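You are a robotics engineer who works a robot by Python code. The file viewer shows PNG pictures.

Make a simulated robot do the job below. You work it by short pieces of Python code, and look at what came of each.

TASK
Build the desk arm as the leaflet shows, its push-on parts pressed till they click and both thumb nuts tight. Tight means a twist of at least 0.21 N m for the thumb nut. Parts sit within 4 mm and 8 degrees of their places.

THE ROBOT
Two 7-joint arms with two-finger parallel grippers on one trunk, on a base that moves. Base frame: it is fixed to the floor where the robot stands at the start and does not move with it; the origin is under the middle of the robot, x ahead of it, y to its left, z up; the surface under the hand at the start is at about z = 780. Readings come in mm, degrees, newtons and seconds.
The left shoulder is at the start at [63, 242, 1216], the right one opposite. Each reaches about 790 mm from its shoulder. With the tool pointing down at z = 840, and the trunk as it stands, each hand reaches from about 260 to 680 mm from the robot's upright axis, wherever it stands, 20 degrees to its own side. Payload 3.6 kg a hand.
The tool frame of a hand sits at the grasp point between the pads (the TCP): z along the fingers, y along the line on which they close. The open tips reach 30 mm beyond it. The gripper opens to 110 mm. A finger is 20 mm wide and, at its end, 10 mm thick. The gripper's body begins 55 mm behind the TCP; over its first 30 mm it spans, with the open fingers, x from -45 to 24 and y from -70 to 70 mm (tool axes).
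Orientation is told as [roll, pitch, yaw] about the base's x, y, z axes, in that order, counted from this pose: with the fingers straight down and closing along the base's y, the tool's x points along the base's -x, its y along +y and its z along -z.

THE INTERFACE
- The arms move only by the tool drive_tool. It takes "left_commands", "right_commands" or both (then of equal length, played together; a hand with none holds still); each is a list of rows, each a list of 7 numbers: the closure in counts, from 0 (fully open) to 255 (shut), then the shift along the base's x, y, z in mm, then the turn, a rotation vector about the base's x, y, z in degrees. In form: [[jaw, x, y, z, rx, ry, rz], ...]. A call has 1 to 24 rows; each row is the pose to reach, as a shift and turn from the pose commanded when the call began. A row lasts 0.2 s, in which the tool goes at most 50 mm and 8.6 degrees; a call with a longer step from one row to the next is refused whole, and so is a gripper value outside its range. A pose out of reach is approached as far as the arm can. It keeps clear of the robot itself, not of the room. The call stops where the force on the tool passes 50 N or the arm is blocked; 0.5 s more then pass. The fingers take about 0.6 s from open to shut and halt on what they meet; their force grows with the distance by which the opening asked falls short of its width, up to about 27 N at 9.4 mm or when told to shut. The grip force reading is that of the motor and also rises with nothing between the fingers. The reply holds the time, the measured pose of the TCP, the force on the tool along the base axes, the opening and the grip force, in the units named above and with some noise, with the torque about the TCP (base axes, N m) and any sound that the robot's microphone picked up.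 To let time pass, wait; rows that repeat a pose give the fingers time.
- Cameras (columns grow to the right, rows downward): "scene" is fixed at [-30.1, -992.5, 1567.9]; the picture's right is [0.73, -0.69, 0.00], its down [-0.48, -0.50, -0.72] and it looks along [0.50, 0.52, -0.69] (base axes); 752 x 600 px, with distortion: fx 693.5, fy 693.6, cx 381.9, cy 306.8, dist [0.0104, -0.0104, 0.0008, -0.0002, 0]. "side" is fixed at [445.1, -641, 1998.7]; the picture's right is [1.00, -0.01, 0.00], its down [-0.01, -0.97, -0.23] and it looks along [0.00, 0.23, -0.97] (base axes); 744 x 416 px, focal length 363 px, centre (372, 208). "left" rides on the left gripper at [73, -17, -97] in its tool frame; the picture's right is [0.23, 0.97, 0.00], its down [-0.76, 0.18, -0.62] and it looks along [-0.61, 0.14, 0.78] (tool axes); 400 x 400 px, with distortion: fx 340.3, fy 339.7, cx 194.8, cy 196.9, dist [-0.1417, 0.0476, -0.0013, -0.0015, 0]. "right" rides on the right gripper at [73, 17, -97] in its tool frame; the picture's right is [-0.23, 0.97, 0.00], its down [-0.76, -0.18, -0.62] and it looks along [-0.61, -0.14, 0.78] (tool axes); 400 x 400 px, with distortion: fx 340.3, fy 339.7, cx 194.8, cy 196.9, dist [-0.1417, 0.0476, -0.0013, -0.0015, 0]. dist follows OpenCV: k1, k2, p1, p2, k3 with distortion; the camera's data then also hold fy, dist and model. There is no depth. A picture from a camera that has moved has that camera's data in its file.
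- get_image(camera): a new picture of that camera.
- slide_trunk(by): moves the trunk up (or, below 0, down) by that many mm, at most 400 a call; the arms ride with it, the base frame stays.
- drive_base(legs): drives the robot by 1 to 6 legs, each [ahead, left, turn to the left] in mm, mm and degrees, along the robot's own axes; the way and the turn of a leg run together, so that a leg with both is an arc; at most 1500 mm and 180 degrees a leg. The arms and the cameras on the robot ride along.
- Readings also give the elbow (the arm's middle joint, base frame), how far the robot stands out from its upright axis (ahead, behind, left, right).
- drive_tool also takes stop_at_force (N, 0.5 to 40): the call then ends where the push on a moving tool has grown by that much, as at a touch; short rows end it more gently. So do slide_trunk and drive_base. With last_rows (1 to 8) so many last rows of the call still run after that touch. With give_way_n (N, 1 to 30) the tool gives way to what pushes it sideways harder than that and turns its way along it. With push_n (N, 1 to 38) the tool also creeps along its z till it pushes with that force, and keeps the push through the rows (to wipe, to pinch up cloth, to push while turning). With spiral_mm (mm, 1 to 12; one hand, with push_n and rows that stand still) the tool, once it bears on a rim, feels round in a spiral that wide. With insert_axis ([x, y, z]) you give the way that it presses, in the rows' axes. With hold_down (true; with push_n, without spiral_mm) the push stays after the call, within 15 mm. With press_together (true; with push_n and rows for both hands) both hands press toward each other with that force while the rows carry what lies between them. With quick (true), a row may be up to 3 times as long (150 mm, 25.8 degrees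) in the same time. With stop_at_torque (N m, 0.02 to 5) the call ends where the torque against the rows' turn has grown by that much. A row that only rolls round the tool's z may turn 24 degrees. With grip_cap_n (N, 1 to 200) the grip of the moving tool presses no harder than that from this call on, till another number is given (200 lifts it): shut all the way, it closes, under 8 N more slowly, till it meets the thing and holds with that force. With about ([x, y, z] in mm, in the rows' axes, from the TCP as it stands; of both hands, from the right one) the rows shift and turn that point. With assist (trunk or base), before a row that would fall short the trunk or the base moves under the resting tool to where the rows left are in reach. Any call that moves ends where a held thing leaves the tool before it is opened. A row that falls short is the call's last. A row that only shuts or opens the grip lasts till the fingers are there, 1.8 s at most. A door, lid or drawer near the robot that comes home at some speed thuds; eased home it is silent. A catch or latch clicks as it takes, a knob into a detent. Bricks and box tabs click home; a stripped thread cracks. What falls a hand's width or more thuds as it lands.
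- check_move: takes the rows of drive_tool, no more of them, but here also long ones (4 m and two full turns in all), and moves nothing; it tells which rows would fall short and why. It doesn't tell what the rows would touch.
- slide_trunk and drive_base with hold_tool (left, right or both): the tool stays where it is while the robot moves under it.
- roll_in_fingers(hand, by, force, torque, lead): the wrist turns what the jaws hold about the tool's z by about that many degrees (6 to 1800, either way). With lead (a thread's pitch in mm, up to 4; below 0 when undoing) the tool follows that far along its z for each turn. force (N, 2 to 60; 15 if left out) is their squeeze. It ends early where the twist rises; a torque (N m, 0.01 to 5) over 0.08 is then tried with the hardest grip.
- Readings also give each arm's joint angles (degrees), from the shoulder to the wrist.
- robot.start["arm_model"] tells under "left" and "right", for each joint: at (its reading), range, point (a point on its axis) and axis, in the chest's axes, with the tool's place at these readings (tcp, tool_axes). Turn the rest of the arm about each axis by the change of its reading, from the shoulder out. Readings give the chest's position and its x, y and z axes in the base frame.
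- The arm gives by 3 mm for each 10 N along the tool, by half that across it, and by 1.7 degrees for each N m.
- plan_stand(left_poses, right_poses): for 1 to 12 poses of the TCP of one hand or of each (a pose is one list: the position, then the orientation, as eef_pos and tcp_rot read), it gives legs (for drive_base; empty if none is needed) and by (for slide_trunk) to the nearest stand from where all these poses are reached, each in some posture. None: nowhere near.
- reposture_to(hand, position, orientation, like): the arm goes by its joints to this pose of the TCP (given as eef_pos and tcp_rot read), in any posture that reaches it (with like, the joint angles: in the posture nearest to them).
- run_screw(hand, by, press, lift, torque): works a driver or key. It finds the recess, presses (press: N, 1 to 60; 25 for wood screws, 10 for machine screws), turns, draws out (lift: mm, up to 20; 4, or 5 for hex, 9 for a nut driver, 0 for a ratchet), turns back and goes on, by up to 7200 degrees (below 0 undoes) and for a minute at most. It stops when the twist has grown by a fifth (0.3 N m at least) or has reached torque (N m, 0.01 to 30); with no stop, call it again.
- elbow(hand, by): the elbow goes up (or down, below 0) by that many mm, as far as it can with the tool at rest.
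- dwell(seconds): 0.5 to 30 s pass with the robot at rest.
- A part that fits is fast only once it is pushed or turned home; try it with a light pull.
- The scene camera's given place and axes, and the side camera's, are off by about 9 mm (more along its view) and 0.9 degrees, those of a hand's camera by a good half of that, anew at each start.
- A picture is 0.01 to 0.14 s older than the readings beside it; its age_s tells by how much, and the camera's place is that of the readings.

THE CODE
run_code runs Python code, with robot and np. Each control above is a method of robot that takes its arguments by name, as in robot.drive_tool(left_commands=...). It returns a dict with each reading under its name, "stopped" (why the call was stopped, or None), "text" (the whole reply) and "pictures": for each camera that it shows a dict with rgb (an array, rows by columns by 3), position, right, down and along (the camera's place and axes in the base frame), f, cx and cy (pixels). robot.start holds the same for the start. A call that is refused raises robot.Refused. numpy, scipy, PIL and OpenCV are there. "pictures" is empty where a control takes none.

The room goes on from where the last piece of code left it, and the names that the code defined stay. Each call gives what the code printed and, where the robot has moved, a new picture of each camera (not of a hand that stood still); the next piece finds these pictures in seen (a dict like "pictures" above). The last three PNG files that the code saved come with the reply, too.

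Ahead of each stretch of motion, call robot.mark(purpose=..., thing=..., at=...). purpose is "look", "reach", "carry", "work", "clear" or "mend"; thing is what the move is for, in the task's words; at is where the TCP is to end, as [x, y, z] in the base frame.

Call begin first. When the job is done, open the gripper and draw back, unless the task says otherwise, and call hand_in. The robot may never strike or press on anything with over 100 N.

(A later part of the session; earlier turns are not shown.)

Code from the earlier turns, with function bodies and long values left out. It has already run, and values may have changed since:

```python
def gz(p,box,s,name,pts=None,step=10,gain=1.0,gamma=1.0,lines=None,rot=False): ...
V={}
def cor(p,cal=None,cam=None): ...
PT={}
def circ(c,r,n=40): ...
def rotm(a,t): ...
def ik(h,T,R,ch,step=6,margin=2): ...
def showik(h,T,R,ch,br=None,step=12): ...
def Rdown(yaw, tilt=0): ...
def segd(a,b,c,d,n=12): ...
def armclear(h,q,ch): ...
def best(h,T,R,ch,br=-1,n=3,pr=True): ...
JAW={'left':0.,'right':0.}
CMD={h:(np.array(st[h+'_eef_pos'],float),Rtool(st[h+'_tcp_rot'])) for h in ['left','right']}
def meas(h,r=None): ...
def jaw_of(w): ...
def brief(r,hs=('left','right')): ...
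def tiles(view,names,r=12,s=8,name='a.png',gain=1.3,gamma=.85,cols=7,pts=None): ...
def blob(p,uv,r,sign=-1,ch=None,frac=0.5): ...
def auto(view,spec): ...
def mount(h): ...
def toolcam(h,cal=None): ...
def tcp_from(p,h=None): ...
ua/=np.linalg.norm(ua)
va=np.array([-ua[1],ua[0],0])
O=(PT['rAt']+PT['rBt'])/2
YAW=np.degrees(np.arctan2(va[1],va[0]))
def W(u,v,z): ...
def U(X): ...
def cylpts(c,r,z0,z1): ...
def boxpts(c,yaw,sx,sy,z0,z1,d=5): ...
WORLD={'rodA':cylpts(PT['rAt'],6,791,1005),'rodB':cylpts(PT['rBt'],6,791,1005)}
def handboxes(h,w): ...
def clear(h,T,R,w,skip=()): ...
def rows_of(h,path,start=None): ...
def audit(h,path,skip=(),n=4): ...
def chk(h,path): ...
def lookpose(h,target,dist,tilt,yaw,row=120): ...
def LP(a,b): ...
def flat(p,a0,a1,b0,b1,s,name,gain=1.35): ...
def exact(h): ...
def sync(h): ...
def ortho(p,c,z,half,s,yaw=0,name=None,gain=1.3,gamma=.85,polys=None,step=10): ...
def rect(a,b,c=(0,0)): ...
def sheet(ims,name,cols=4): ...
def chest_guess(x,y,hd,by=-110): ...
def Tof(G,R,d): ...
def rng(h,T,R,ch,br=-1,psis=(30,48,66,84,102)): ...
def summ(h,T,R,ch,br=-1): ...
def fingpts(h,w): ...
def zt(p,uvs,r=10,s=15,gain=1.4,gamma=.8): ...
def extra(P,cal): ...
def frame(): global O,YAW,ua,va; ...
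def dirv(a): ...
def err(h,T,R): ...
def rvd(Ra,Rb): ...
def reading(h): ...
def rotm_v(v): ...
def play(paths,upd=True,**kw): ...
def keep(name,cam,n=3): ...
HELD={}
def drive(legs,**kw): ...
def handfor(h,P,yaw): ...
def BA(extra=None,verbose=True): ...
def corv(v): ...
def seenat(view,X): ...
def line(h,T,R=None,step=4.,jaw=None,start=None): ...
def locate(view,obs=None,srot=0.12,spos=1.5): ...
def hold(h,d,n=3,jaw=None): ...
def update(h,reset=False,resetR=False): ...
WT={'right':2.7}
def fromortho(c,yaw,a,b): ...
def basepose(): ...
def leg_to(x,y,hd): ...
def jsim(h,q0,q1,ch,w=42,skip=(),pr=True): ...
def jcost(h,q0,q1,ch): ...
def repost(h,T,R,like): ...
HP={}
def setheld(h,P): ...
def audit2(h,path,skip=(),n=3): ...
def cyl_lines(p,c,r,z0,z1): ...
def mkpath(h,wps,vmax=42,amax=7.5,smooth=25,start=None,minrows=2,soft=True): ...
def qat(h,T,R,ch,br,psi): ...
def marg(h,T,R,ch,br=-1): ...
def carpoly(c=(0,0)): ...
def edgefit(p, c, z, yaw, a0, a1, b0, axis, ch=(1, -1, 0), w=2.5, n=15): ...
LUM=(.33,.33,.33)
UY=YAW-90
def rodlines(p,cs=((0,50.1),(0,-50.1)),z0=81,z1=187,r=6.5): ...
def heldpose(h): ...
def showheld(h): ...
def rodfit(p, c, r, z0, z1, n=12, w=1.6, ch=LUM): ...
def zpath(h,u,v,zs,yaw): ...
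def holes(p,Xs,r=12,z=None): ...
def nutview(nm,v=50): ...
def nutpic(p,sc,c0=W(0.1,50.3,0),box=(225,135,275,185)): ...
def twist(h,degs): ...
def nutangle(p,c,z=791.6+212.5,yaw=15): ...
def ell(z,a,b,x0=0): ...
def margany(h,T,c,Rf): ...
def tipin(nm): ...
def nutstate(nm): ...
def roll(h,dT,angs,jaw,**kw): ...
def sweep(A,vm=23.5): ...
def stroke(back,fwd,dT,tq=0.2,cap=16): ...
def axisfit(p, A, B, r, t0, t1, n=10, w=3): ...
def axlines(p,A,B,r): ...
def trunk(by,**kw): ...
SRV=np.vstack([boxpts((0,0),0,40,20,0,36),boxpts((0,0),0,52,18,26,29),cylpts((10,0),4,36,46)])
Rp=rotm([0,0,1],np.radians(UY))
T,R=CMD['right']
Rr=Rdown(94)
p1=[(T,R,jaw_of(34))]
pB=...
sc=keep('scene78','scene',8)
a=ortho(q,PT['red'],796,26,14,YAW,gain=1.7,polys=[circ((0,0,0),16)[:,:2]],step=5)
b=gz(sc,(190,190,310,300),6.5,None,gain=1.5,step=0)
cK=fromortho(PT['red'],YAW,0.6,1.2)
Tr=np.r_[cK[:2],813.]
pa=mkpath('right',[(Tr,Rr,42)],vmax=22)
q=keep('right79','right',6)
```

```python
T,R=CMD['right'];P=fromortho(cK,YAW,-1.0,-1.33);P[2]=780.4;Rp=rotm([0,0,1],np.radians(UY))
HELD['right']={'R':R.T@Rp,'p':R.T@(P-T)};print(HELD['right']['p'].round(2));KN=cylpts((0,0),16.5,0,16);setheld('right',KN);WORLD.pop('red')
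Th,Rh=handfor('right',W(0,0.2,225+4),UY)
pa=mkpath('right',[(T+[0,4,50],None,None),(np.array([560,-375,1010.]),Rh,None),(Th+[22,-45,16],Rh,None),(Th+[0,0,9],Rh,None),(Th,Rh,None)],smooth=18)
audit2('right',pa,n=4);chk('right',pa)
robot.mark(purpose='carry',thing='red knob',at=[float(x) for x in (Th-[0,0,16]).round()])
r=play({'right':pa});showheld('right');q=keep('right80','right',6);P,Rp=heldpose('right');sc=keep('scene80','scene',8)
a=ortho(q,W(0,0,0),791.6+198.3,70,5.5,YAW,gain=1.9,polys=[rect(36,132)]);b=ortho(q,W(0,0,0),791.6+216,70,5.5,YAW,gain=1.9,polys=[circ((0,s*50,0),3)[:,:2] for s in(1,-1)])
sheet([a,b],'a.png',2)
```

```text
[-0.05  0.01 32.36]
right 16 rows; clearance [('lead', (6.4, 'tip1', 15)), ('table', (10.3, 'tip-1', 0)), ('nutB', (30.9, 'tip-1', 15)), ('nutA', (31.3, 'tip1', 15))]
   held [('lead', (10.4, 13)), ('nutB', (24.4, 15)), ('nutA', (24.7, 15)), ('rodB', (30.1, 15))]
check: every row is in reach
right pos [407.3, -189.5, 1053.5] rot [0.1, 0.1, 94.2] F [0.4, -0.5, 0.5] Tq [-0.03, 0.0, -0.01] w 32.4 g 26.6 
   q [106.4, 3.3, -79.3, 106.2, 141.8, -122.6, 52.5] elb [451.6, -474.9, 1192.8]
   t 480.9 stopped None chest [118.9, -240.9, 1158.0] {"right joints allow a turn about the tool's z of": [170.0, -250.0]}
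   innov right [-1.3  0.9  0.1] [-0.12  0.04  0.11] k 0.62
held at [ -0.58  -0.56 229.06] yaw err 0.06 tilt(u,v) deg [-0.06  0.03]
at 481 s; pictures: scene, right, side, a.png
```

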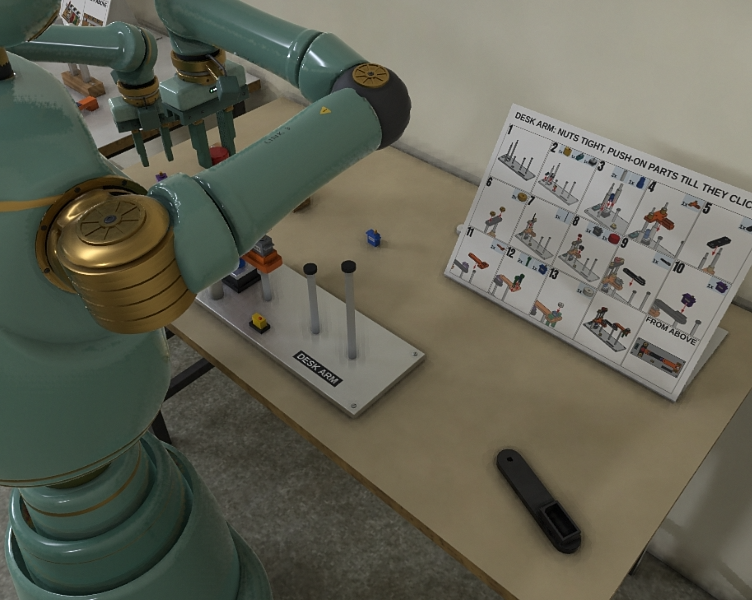

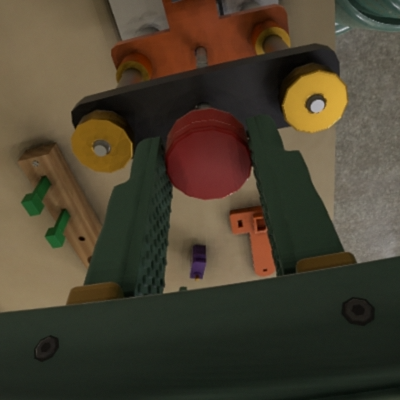

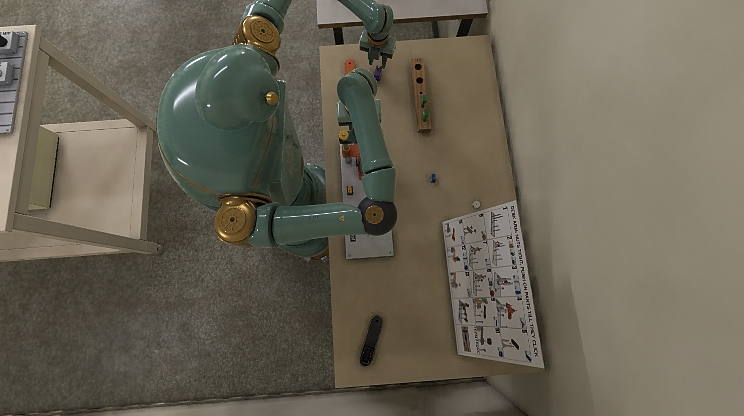

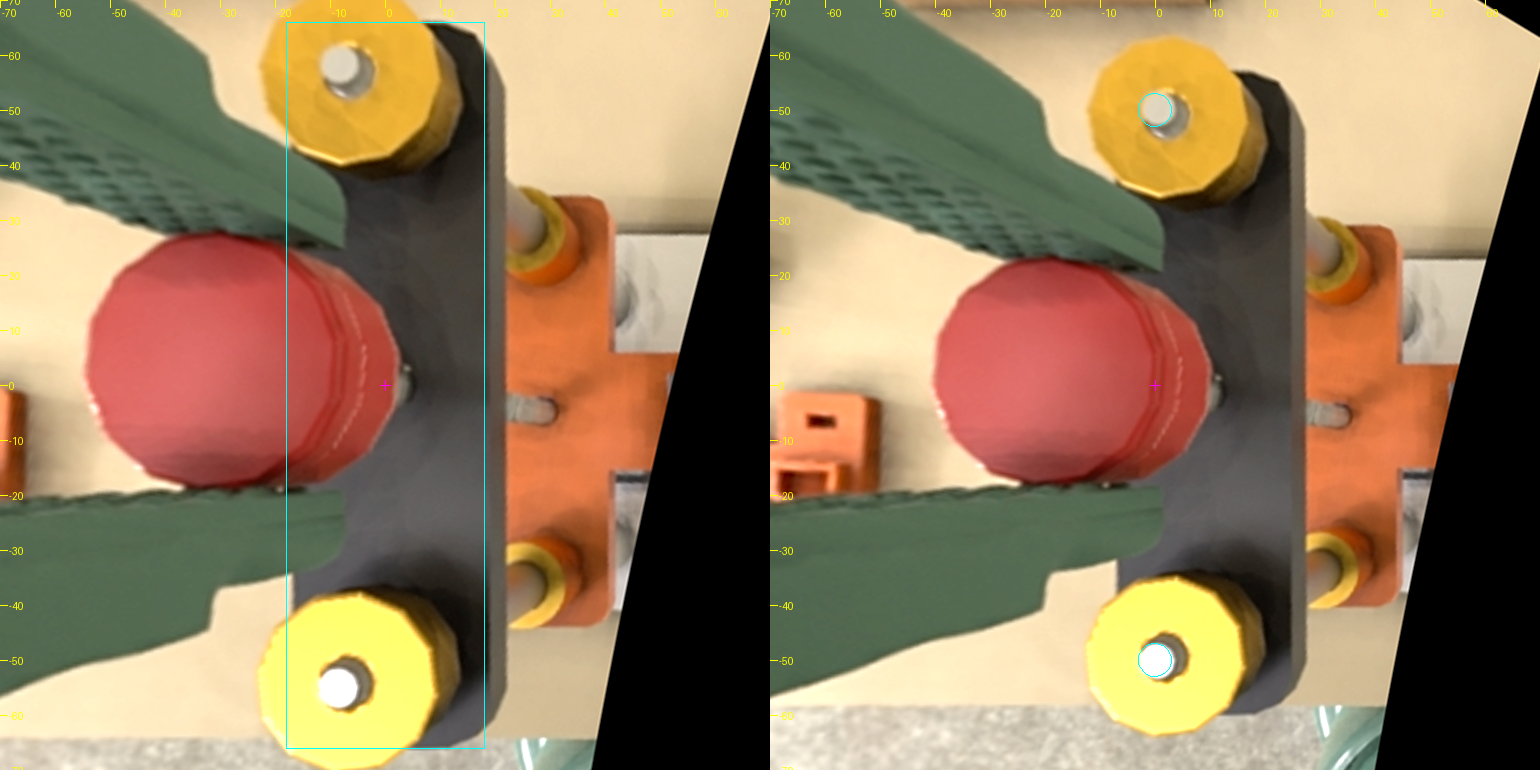

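```python
WT['right']=0.15
pa=zpath('right',0.35,0.05,[228.3,226.7,225.2,223.6,222,220,218,216,214.5,213,211.5,210,208.5,207],UY)
r=play({'right':pa},stop_at_force=5);showheld('right')
```

```text
right pos [408.5, -190.6, 1040.4] rot [0.1, 0.1, 94.2] F [0.2, -0.2, 1.9] Tq [0.03, -0.01, 0.0] w 32.4 g 26.8 
   q [104.7, 3.7, -80.2, 107.0, 139.5, -121.8, 52.1] elb [451.2, -475.6, 1180.6]
   t 483.4 stopped stopped in row 10 (right hand): the force on the tool changed by as much as was asked; the commanded pose now lies on the row's line, as far along as the tool got chest [118.7, -240.8, 1158.0] {"right joints allow a turn about the tool's z of": [170.0, -250.0], 'stopped in row 10 (right hand)': "the force on the tool changed by as much as was asked; the commanded pose now lies on the row's line, as far along as the tool got"}
   innov right [0.7 0.4 9.6] [-0.03  0.01  0.06] k 1.00
held at [  0.02   0.75 216.6 ] yaw err 0.03 tilt(u,v) deg [-0.02  0.  ]
at 483 s; pictures: scene, right, side
```

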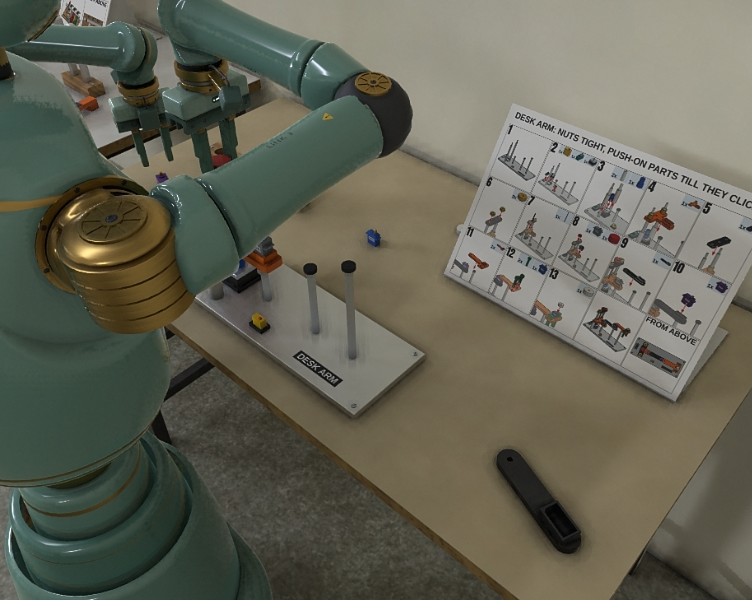

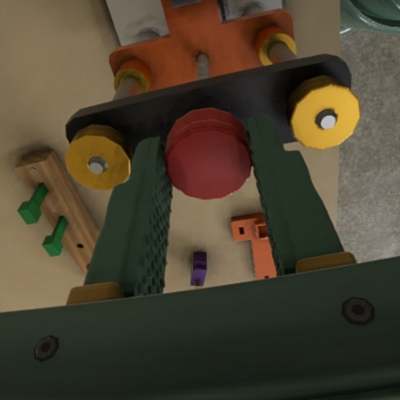

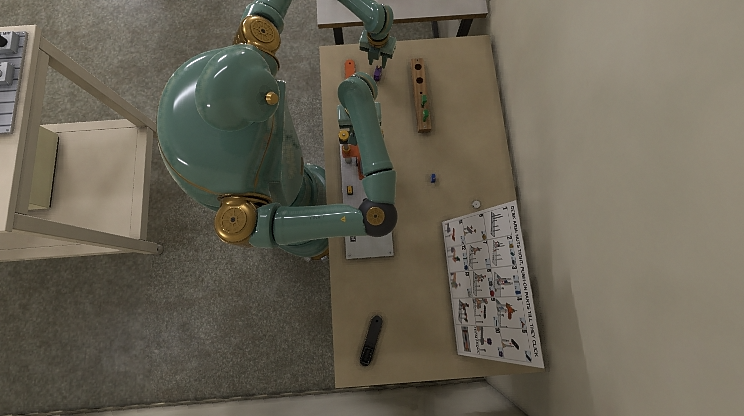

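```python
robot.mark(purpose='work',thing='red knob',at=[float(x) for x in (CMD['right'][0]-[0,0,2]).round()])
T,R=CMD['right'];r=play({'right':line('right',T+[0,0,-9],step=1.3)},stop_at_force=13);showheld('right')
```

```text
right pos [408.2, -191.9, 1038.3] rot [-0.4, -0.1, 94.2] F [0.4, 0.1, 1.7] Tq [0.08, -0.02, 0.0] w 32.4 g 27.2 
   q [104.7, 3.9, -80.3, 107.5, 138.9, -121.4, 52.0] elb [448.1, -476.7, 1185.3]
   t 485.3 stopped stopped in row 7 (right hand): the force on the tool changed by as much as was asked; the commanded pose now lies on the row's line, as far along as the tool got chest [118.6, -240.8, 1157.9] {"right joints allow a turn about the tool's z of": [170.0, -250.0], 'heard': 'snap', 'stopped in row 7 (right hand)': "the force on the tool changed by as much as was asked; the commanded pose now lies on the row's line, as far along as the tool got"}
   innov right [-0.5 -1.2  7.2] [ 0.2  -0.41  0.03] k 1.00
held at [  1.16   0.24 214.81] yaw err 0.04 tilt(u,v) deg [ 0.07 -0.21]
at 485 s; pictures: scene, side
```

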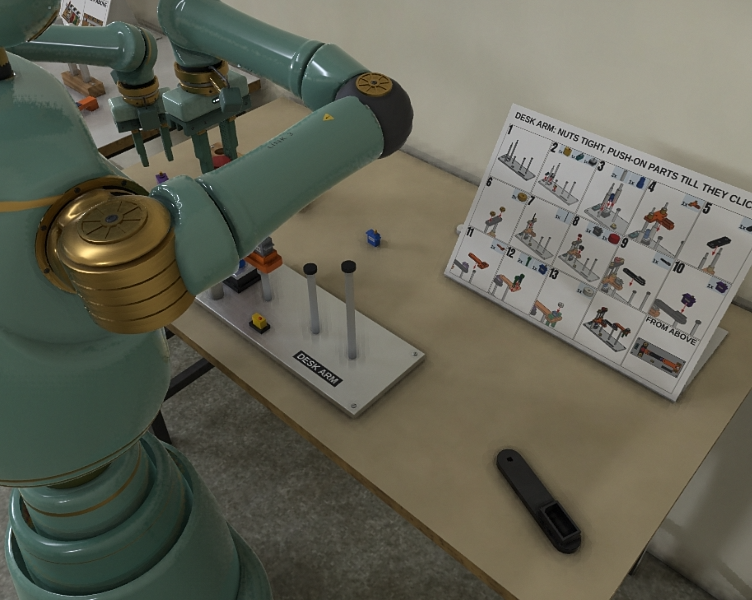

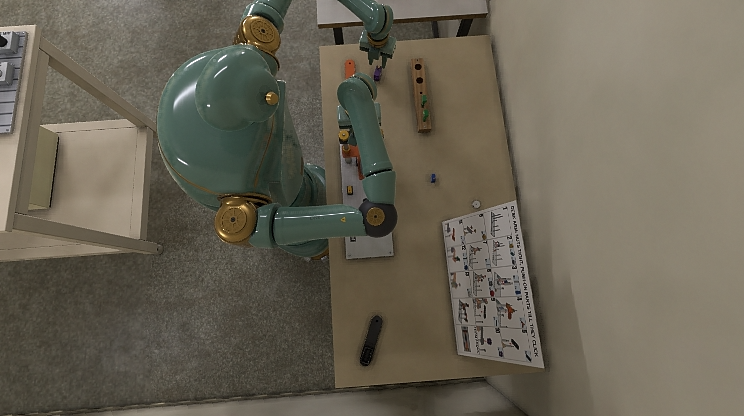

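```python
WORLD['knob']=KN+W(0,0,214.8);HELD.pop('right');HP.pop('right');WT['right']=0
T,R=CMD['right'];UAY=-108;Tu=np.r_[(PT['uaH']+12*dirv(UAY))[:2],812.3];Ru=Rdown(UAY+180)
p1=[(T,R,jaw_of(42))];JAW['right']=jaw_of(42);Tv=W(100,2,272)
pA=mkpath('right',[(T+[0,0,28],None,None),(Tv,None,48)],smooth=10)
pB=mkpath('right',[(np.array([445,-470,1050.]),Rdown(86),50),(Tu+[0,25,110],Rdown(74),50),(Tu+[0,0,42],Ru,50)],smooth=20,start=(Tv,R))
JAW['right']=255;audit('right',p1+pA+pB,n=6);chk('right',p1+pA+pB)
robot.mark(purpose='clear',thing='red knob',at=[float(x) for x in Tv.round()])
r=play({'right':p1+pA});q1_=keep('right81','right',6)
robot.mark(purpose='reach',thing='black upper arm',at=[float(x) for x in Tu.round()])
r=play({'right':pB});q=keep('right82','right',8)
a=ortho(q1_,W(68,0,0),791.6+138,36,10,YAW,gain=1.6,polys=[rect(6.5,6.5,(10,0))],step=5);b=ortho(q1_,W(0,0,0),791.6+92.4,72,5,YAW,gain=1.6,polys=[rect(40,132),circ((0,0,0),4.5)[:,:2]])
c=ortho(q,PT['uaH']+30*dirv(UAY),790.6,60,6,UAY+90,gain=2.4,gamma=.7,polys=[rect(6.8,6.8,(-30,0)),[(-30,18),(60,18)],[(-30,-18),(60,-18)]])
sheet([a,b,c],'a.png',2)
```

```text
right 26 rows; clearance [('knob', (4.3, 'tip1', 0)), ('nutB', (5.7, 'tip-1', 0)), ('nutA', (6.0, 'tip1', 0)), ('rodB', (11.9, 'tip-1', 0)), ('rodA', (13.7, 'tip1', 0)), ('stB', (14.8, 'tip-1', 0))]
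check: every row is in reach
right pos [418.2, -289.3, 1064.4] rot [0.0, 0.1, 94.2] F [-0.2, -0.4, 0.0] Tq [0.0, 0.0, 0.0] w 47.7 g 0.0 
   q [108.0, 22.1, -77.9, 119.7, 146.9, -123.4, 48.3] elb [435.5, -571.1, 1200.5]
   t 487.7 stopped None chest [119.1, -240.9, 1157.1] {"right joints allow a turn about the tool's z of": [180.0, -240.0]}
   innov right [0.7 1.2 1.3] [-0.06  0.08  0.05] k 0.67
right pos [448.9, -745.0, 854.4] rot [0.4, -0.3, 72.0] F [-0.1, 1.4, 0.4] Tq [0.05, 0.02, 0.0] w 49.5 g 0.1 
   q [62.7, 87.0, -71.9, 102.2, 109.0, -85.3, -31.3] elb [182.9, -793.1, 1139.5]
   t 491.5 stopped None chest [120.2, -241.0, 1158.5] {"right joints allow a turn about the tool's z of": [200.0, -140.0]}
   innov right [ 0.2 -2.1  0.3] [ 0.33  0.24 -0.08] k 0.62
at 492 s; pictures: scene, right, side, a.png
```

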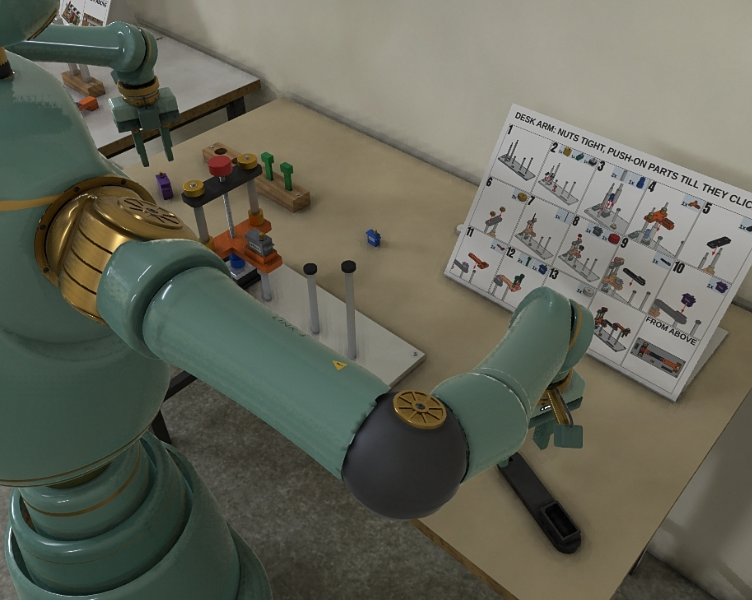

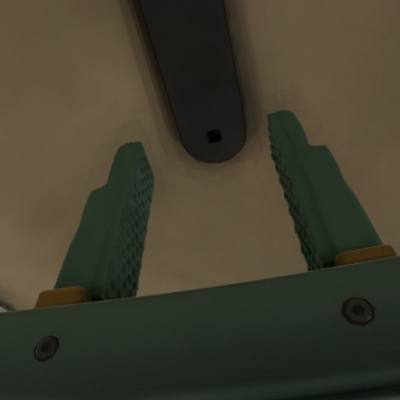

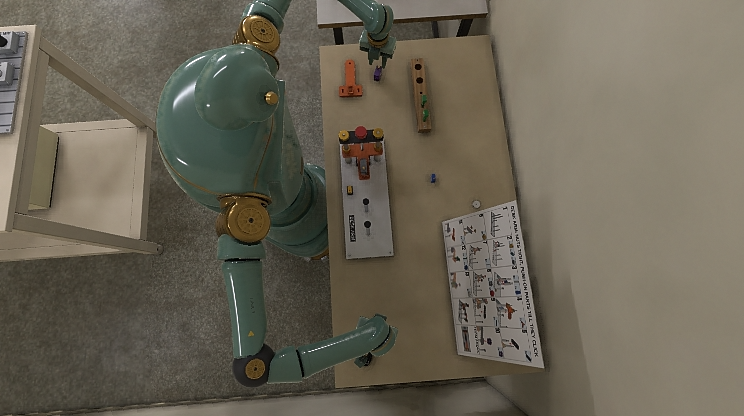

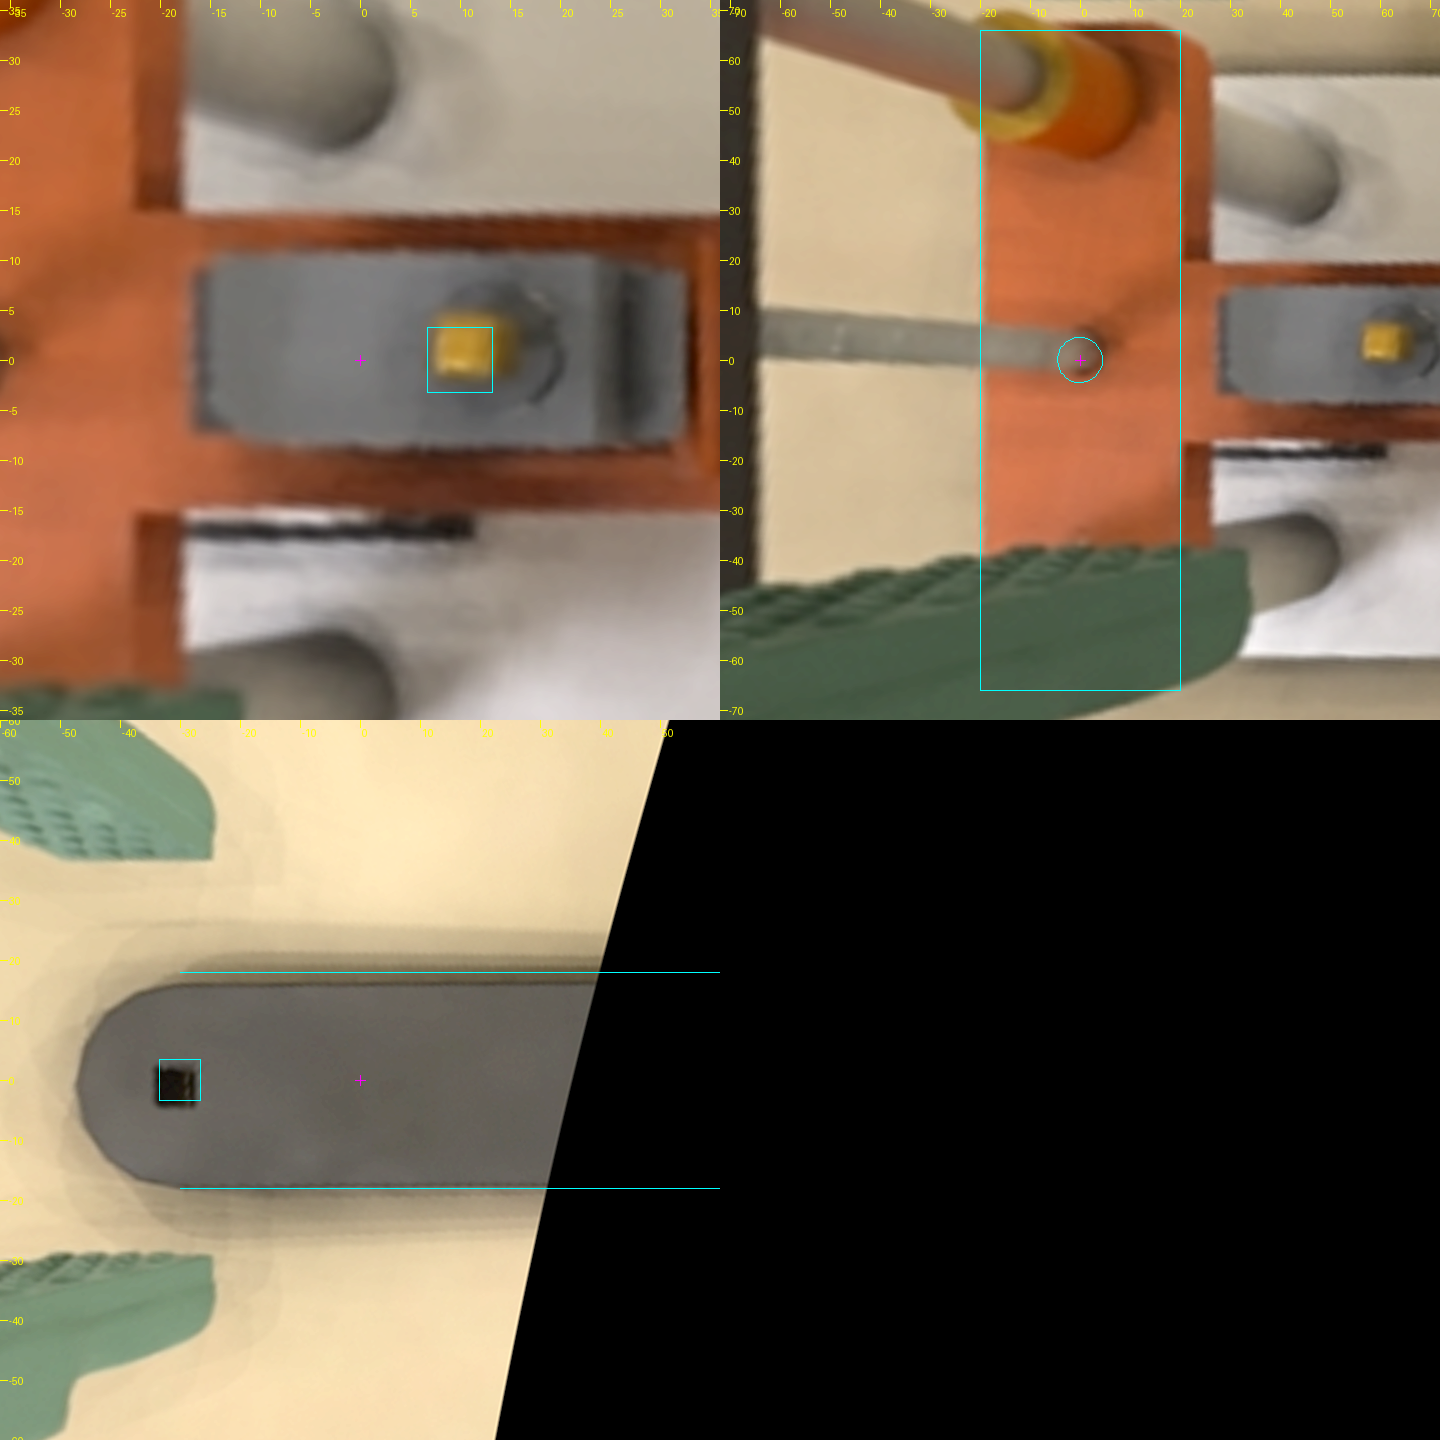

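```python
cU=fromortho(PT['uaH']+30*dirv(UAY),UAY+90,-30.5,-0.9);UAY=-107.8
Tu=np.r_[(cU+12*dirv(UAY))[:2],812.3];Ru=Rdown(UAY+180)
pa=mkpath('right',[(Tu,Ru,44)],vmax=22)
r=play({'right':pa+[(Tu,Ru,255)]});q=keep('right83','right',8)
ortho(q,cU+20*dirv(UAY),790.6,45,10,UAY+90,'a.png',gain=2.6,gamma=.7,polys=[rect(6.8,6.8,(-20,0)),[(-20,17),(60,17)],[(-20,-17),(60,-17)]],step=5)
print(edgefit(q,cU,790.6,UAY+90,25,62,17,0,LUM,w=2))
```

```text
right pos [448.5, -742.0, 809.7] rot [0.0, 0.0, 72.3] F [-1.1, 0.1, 1.3] Tq [0.04, -0.02, 0.01] w 32.9 g 27.1 
   q [58.7, 84.0, -74.0, 99.7, 103.2, -78.0, -33.2] elb [190.3, -786.7, 1123.6]
   t 494.0 stopped None chest [120.1, -240.9, 1158.5] {"right joints allow a turn about the tool's z of": [200.0, -140.0]}
   innov right [-0.5  0.  -1.3] [-0.06  0.07  0.06] k 0.62
(16.41, 0.52, 0.16)
at 494 s; pictures: scene, right, side, a.png
```

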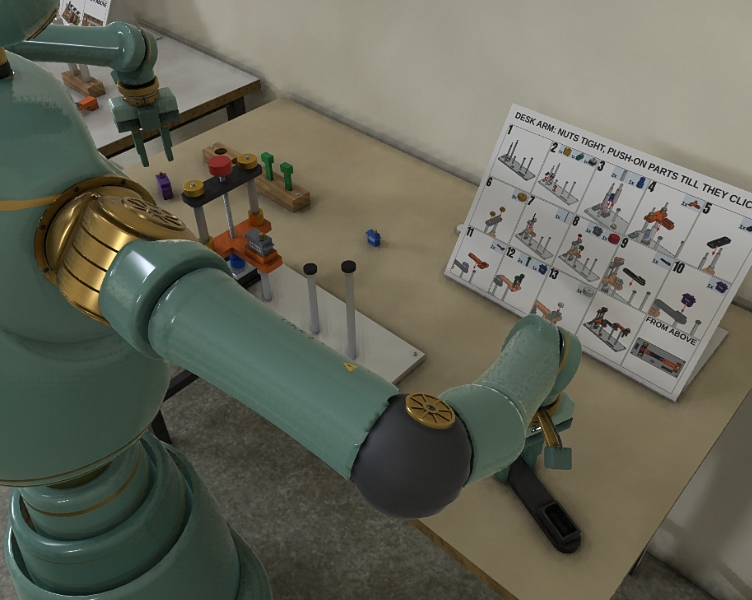

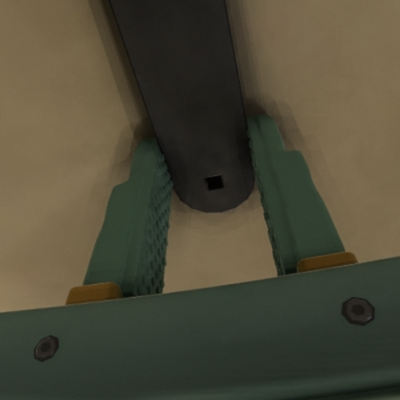

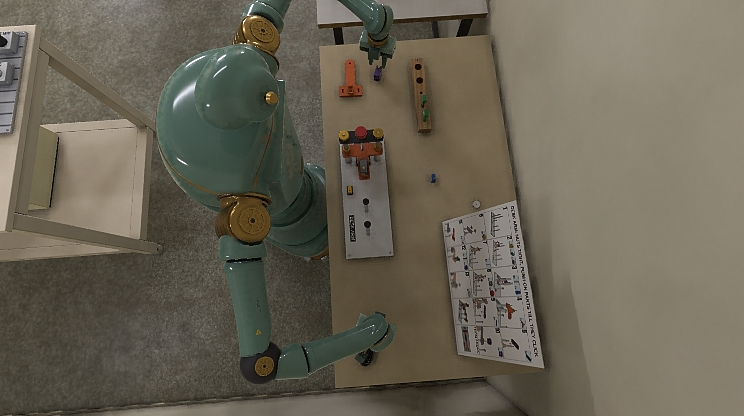

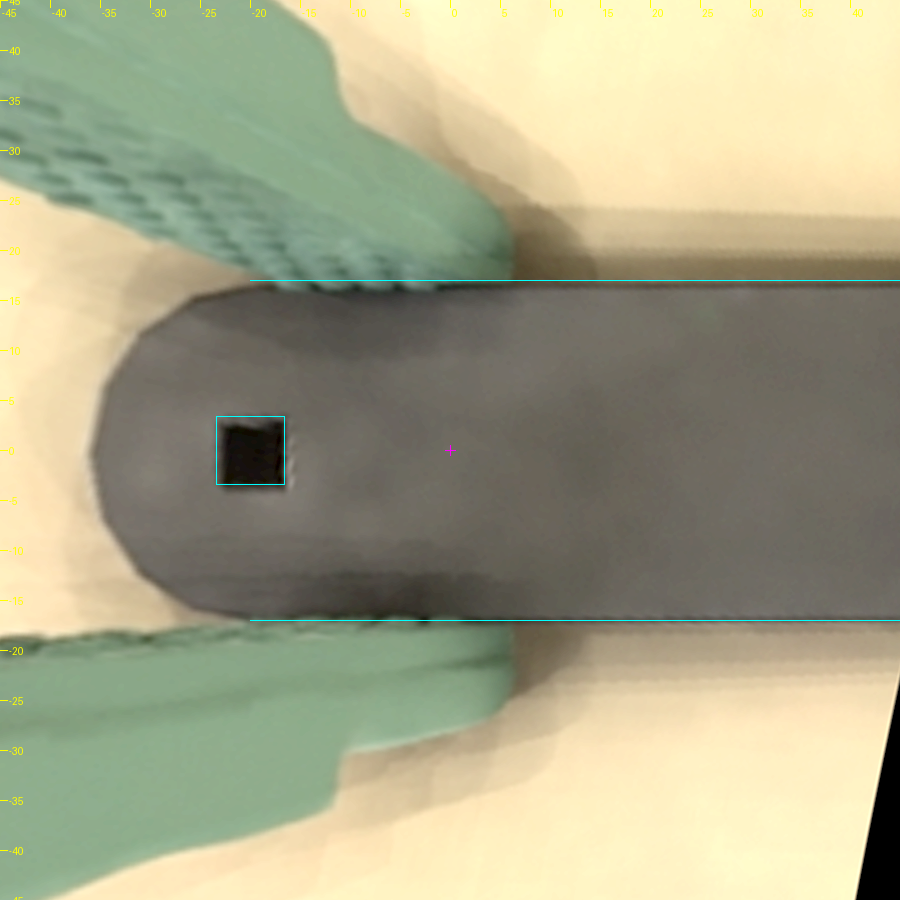

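```python
T,R=CMD['right'];P=fromortho(cU,UAY+90,0.2,-0.45);P[2]=780.4;Rp=rotm([0,0,1],np.radians(UAY+0.1))
HELD['right']={'R':R.T@Rp,'p':R.T@(P-T)};print(HELD['right']['p'].round(2))
UAP=np.vstack([boxpts((60,0),0,156,34,0,10),boxpts((105,0),0,48,28,10,22)]);setheld('right',UAP)
Th,Rh=handfor('right',W(78.2,0.2,141.5),UY)
pa=mkpath('right',[(T+[0,4,55],None,None),(np.array([460,-620,1030.]),Rdown(82),None),(Th+[12,-40,68],Rh,None),(Th+[0,-3,22],Rh,None),(Th,Rh,None)],smooth=16)
audit2('right',pa,n=4);chk('right',pa)
```

```text
[-11.91   0.15  31.08]
right 20 rows; clearance [('grey', (4.2, 'tip1', 19)), ('table', (9.2, 'tip-1', 0)), ('knob', (28.6, 'bump', 19)), ('p3', (32.3, 'tip1', 10))]
   held [('grey', (13.1, 19)), ('p2', (14.2, 19)), ('p3', (16.0, 15)), ('carr', (37.3, 19))]
check: every row is in reach
at 494 s; pictures: scene, side
```

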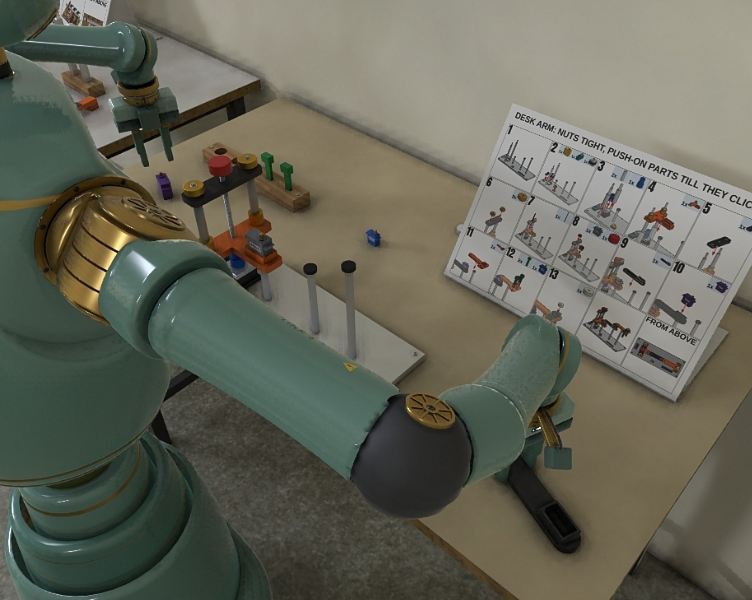

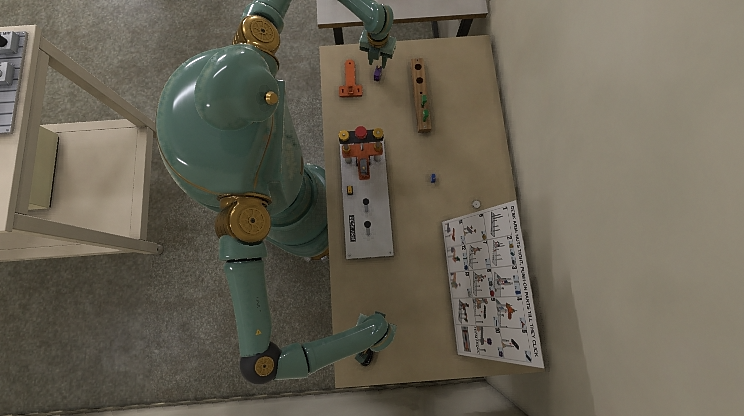

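```python
UAP=np.vstack([boxpts((65,0),0,166,34,0,10),boxpts((105,0),0,48,28,10,22)]);setheld('right',UAP)
pa=mkpath('right',[(T+[0,4,55],None,None),(np.array([462,-620,1035.]),Rdown(82),None),(Th+[10,-16,76],Rh,None),(Th+[0,0,22],Rh,None),(Th,Rh,None)],smooth=16)
audit2('right',pa,n=4)
robot.mark(purpose='carry',thing='black upper arm',at=[float(x) for x in (Th-[0,0,11]).round()])
WT['right']=0.5
r=play({'right':pa});showheld('right');q=keep('right84','right',8);P,Rp=heldpose('right')
a=ortho(q,W(0,0,0),791.6+92.4,80,5,YAW,gain=1.8,polys=[rect(40,132),circ((0,0,0),4.5)[:,:2],circ((0,50,0),11)[:,:2],circ((0,-50,0),11)[:,:2]])
b=ortho(q,P+20*ua,P[2]+10.2,45,8.8,YAW,gain=2.6,gamma=.7,polys=[rect(6.8,6.8,(-20,0)),[(-20,17),(60,17)],[(-20,-17),(60,-17)]],step=5)
sheet([a,b],'a.png',2)
```

```text
right 21 rows; clearance [('grey', (4.2, 'tip1', 20)), ('table', (9.1, 'tip1', 0)), ('knob', (28.6, 'bump', 20)), ('nutA', (37.4, 'bump', 20))]
   held [('grey', (13.1, 20)), ('p2', (14.2, 20)), ('p3', (19.8, 16)), ('carr', (37.3, 20))]
right pos [414.5, -281.9, 962.2] rot [-0.3, 0.0, 94.1] F [-0.6, 0.4, -0.6] Tq [0.03, 0.01, -0.02] w 32.9 g 27.2 
   q [90.5, 20.8, -81.3, 122.6, 127.8, -123.3, 49.5] elb [437.0, -566.7, 1106.6]
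   t 498.5 stopped None chest [119.9, -240.9, 1156.7] {"right joints allow a turn about the tool's z of": [200.0, -250.0]}
   innov right [ 0.9 -0.7 -1.3] [ 0.01 -0.26  0.01] k 0.62
held at [ 78.69   0.79 140.7 ] yaw err 0.01 tilt(u,v) deg [-0.   -0.13]
at 499 s; pictures: scene, right, side, a.png
```

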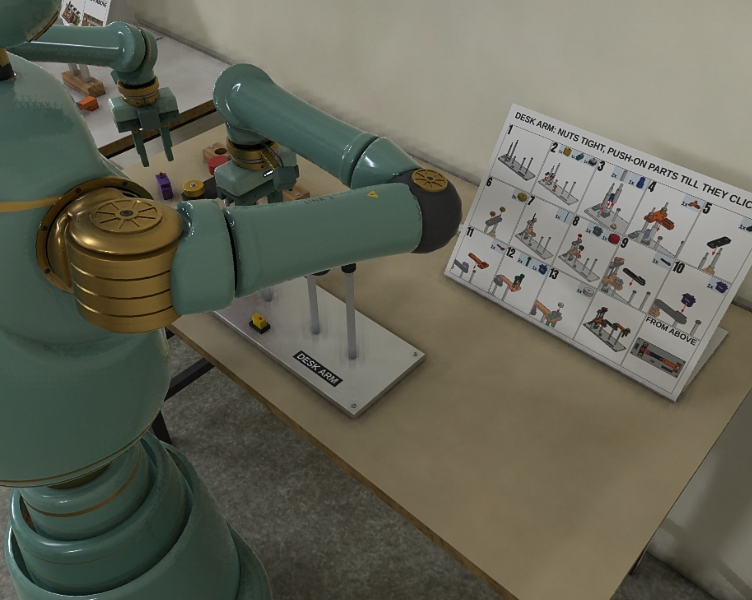

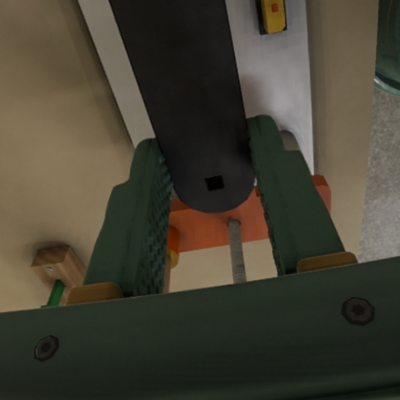

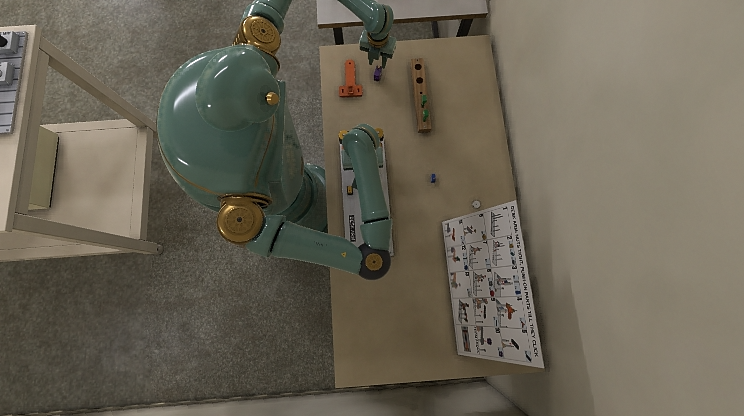

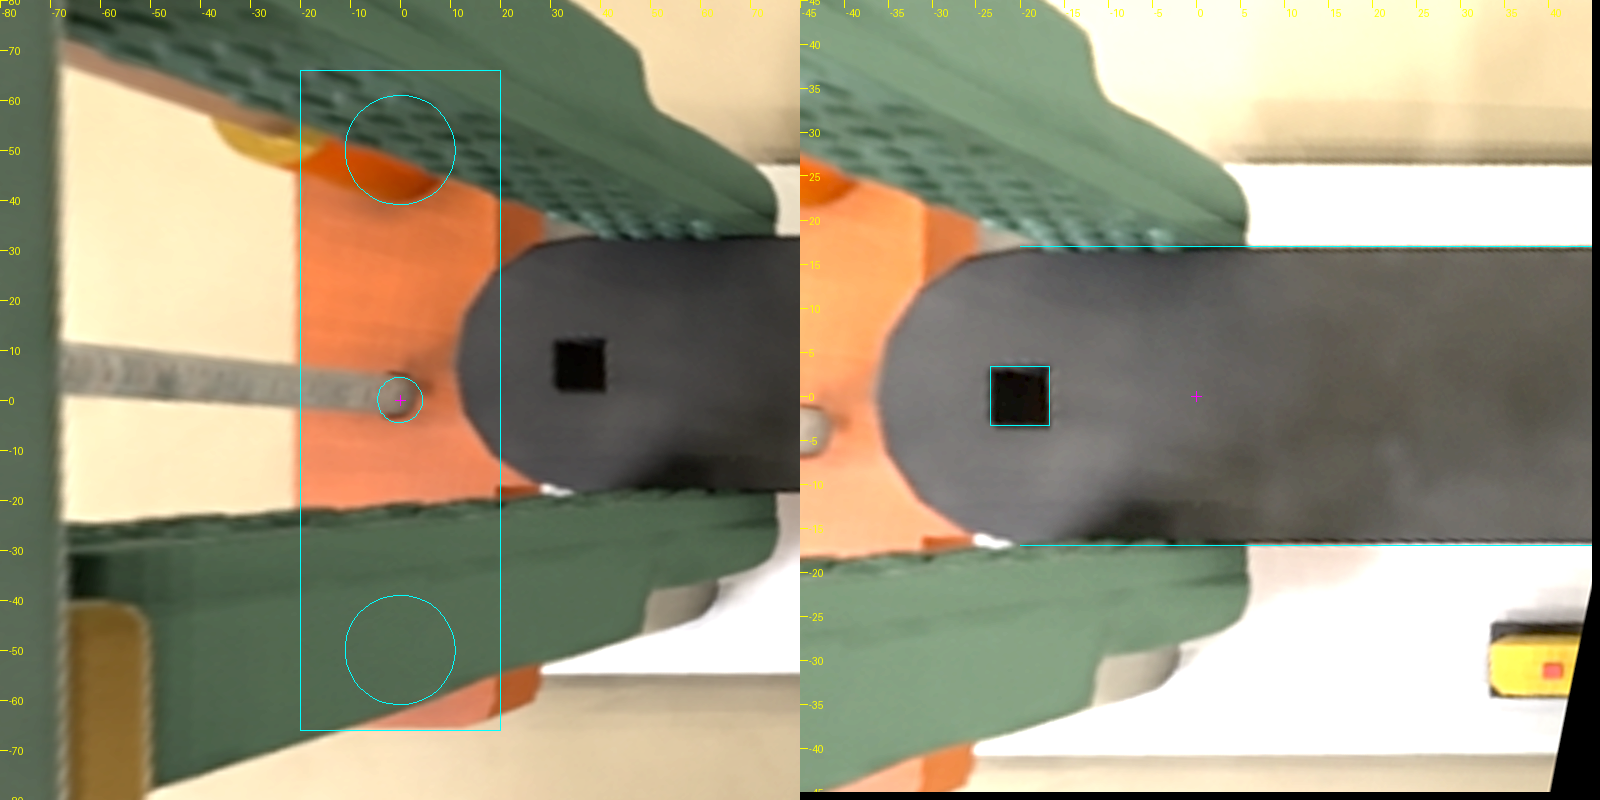

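```python
pa=zpath('right',77.6,0.95,[140.3,139.2,138,136.7,135.3,133.8,132.3,130.8,129.3,128,126.7],UY)
r=play({'right':pa},stop_at_force=5);showheld('right')
```

```text
right pos [415.1, -280.0, 960.4] rot [-0.3, 0.0, 94.1] F [0.8, -1.0, -0.4] Tq [0.02, 0.01, -0.02] w 32.9 g 27.3 
   q [90.4, 20.5, -81.5, 122.3, 127.4, -123.1, 49.3] elb [439.5, -563.5, 1106.3]
   t 500.1 stopped stopped in row 5 (right hand): the force on the tool changed by as much as was asked; the commanded pose now lies on the row's line, as far along as the tool got chest [119.8, -240.9, 1156.7] {"right joints allow a turn about the tool's z of": [200.0, -250.0], 'stopped in row 5 (right hand)': "the force on the tool changed by as much as was asked; the commanded pose now lies on the row's line, as far along as the tool got"}
   innov right [-0.5 -0.  11.5] [ 0.04 -0.29  0.03] k 1.00
held at [ 77.58   0.54 138.14] yaw err 0.01 tilt(u,v) deg [ 0.01 -0.14]
at 500 s; pictures: scene, side
```

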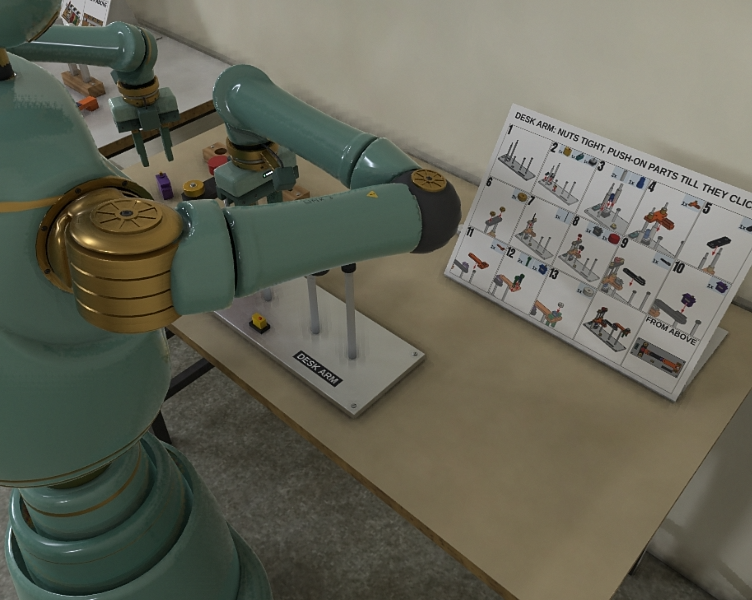

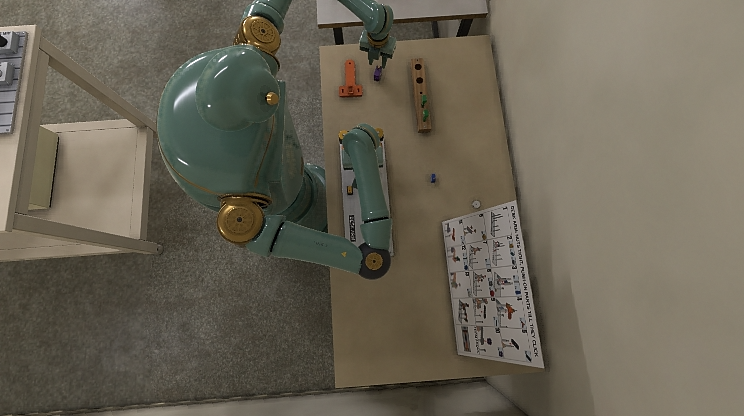

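```python
q=keep('right85','right',10);P,Rp=heldpose('right')
for nm in('right81','right84','right85'):
    qq=cor(V[nm]);print(nm,'cam',U(qq['position']).round(1))
    print('  plate +v',edgefit(qq,O,791.6,YAW,20,60,78,0,LUM,w=3),'-v',edgefit(qq,O,791.6,YAW,-20,40,-77,0,LUM,w=3),'carr back',edgefit(qq,O,791.6+92.4,YAW,12,35,-20,1,(1,-1,0),w=2.5),edgefit(qq,O,791.6+92.4,YAW,-18,-6,-20,1,(1,-1,0),w=2.5))
    o,nn=rodfit(qq,W(0,0,0),3.7,791.6+105,791.6+130,5);print('  lead',o[:,1:].round(2).T.tolist(),(nn@va).round(2))
print(U([PT[k] for k in('Y0','Y1','Y2','Y3')]).round(1))
Yc=U(np.mean([PT[k] for k in('Y0','Y1','Y2','Y3')],0))
ims=[ortho(cor(V[nm]),W(Yc[0],Yc[1],0),797.8,26,10,YAW,gain=1.5,polys=[[tuple((U(PT[k])-Yc)[:2]) for k in('Y0','Y1','Y2','Y3','Y0')]],step=5) for nm in('right81','right84','right85')]
ims.append(ortho(q,P,P[2]+10.2,13,20,YAW,gain=3,gamma=.6,polys=[rect(6.8,6.8)],step=1))
ims.append(ortho(cor(V['right81']),W(78.2,1.6,0),791.6+138.2,13,20,YAW,gain=1.6,polys=[rect(6.4,6.4)],step=1))
sheet(ims,'a.png',3)
```

```text
right81 cam [169.4  -9.5 364.5]
  plate +v (79.36, -0.26, 0.05) -v (-76.12, -0.1, 0.2) carr back (-19.65, -0.43, 0.25) (-19.56, -0.68, 0.28)
  lead [[-1.02, -1.16, -1.04, -1.2, -1.29], [3.76, 3.78, 3.75, 3.81, 3.72]] -1.0
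right84 cam [160.7 -11.3 263.4]
  plate +v (78.54, -0.06, 0.04) -v (-77.81, -0.08, 0.04) carr back (-21.01, -0.24, 0.21) (-21.18, 1.42, 0.15)
  lead [[-0.89, -0.99, -1.09, -1.12, -1.1], [3.71, 3.78, 3.73, 3.74, 3.77]] -1.0
right85 cam [159.7 -11.6 260.9]
  plate +v (77.83, 0.02, 0.04) -v (-77.99, 0.11, 0.07) carr back (-20.26, -0.13, 0.24) (-20.42, 1.46, 0.2)
  lead [[-0.51, -0.6, -0.64, -0.7, -0.66], [3.89, 3.75, 3.81, 3.83, 3.86]] -1.0
[[124.6 -41.7   6.2]
 [124.5 -60.1   6.1]
 [ 95.7 -60.4   6.1]
 [ 95.6 -41.6   6.1]]
at 500 s; pictures: a.png
```

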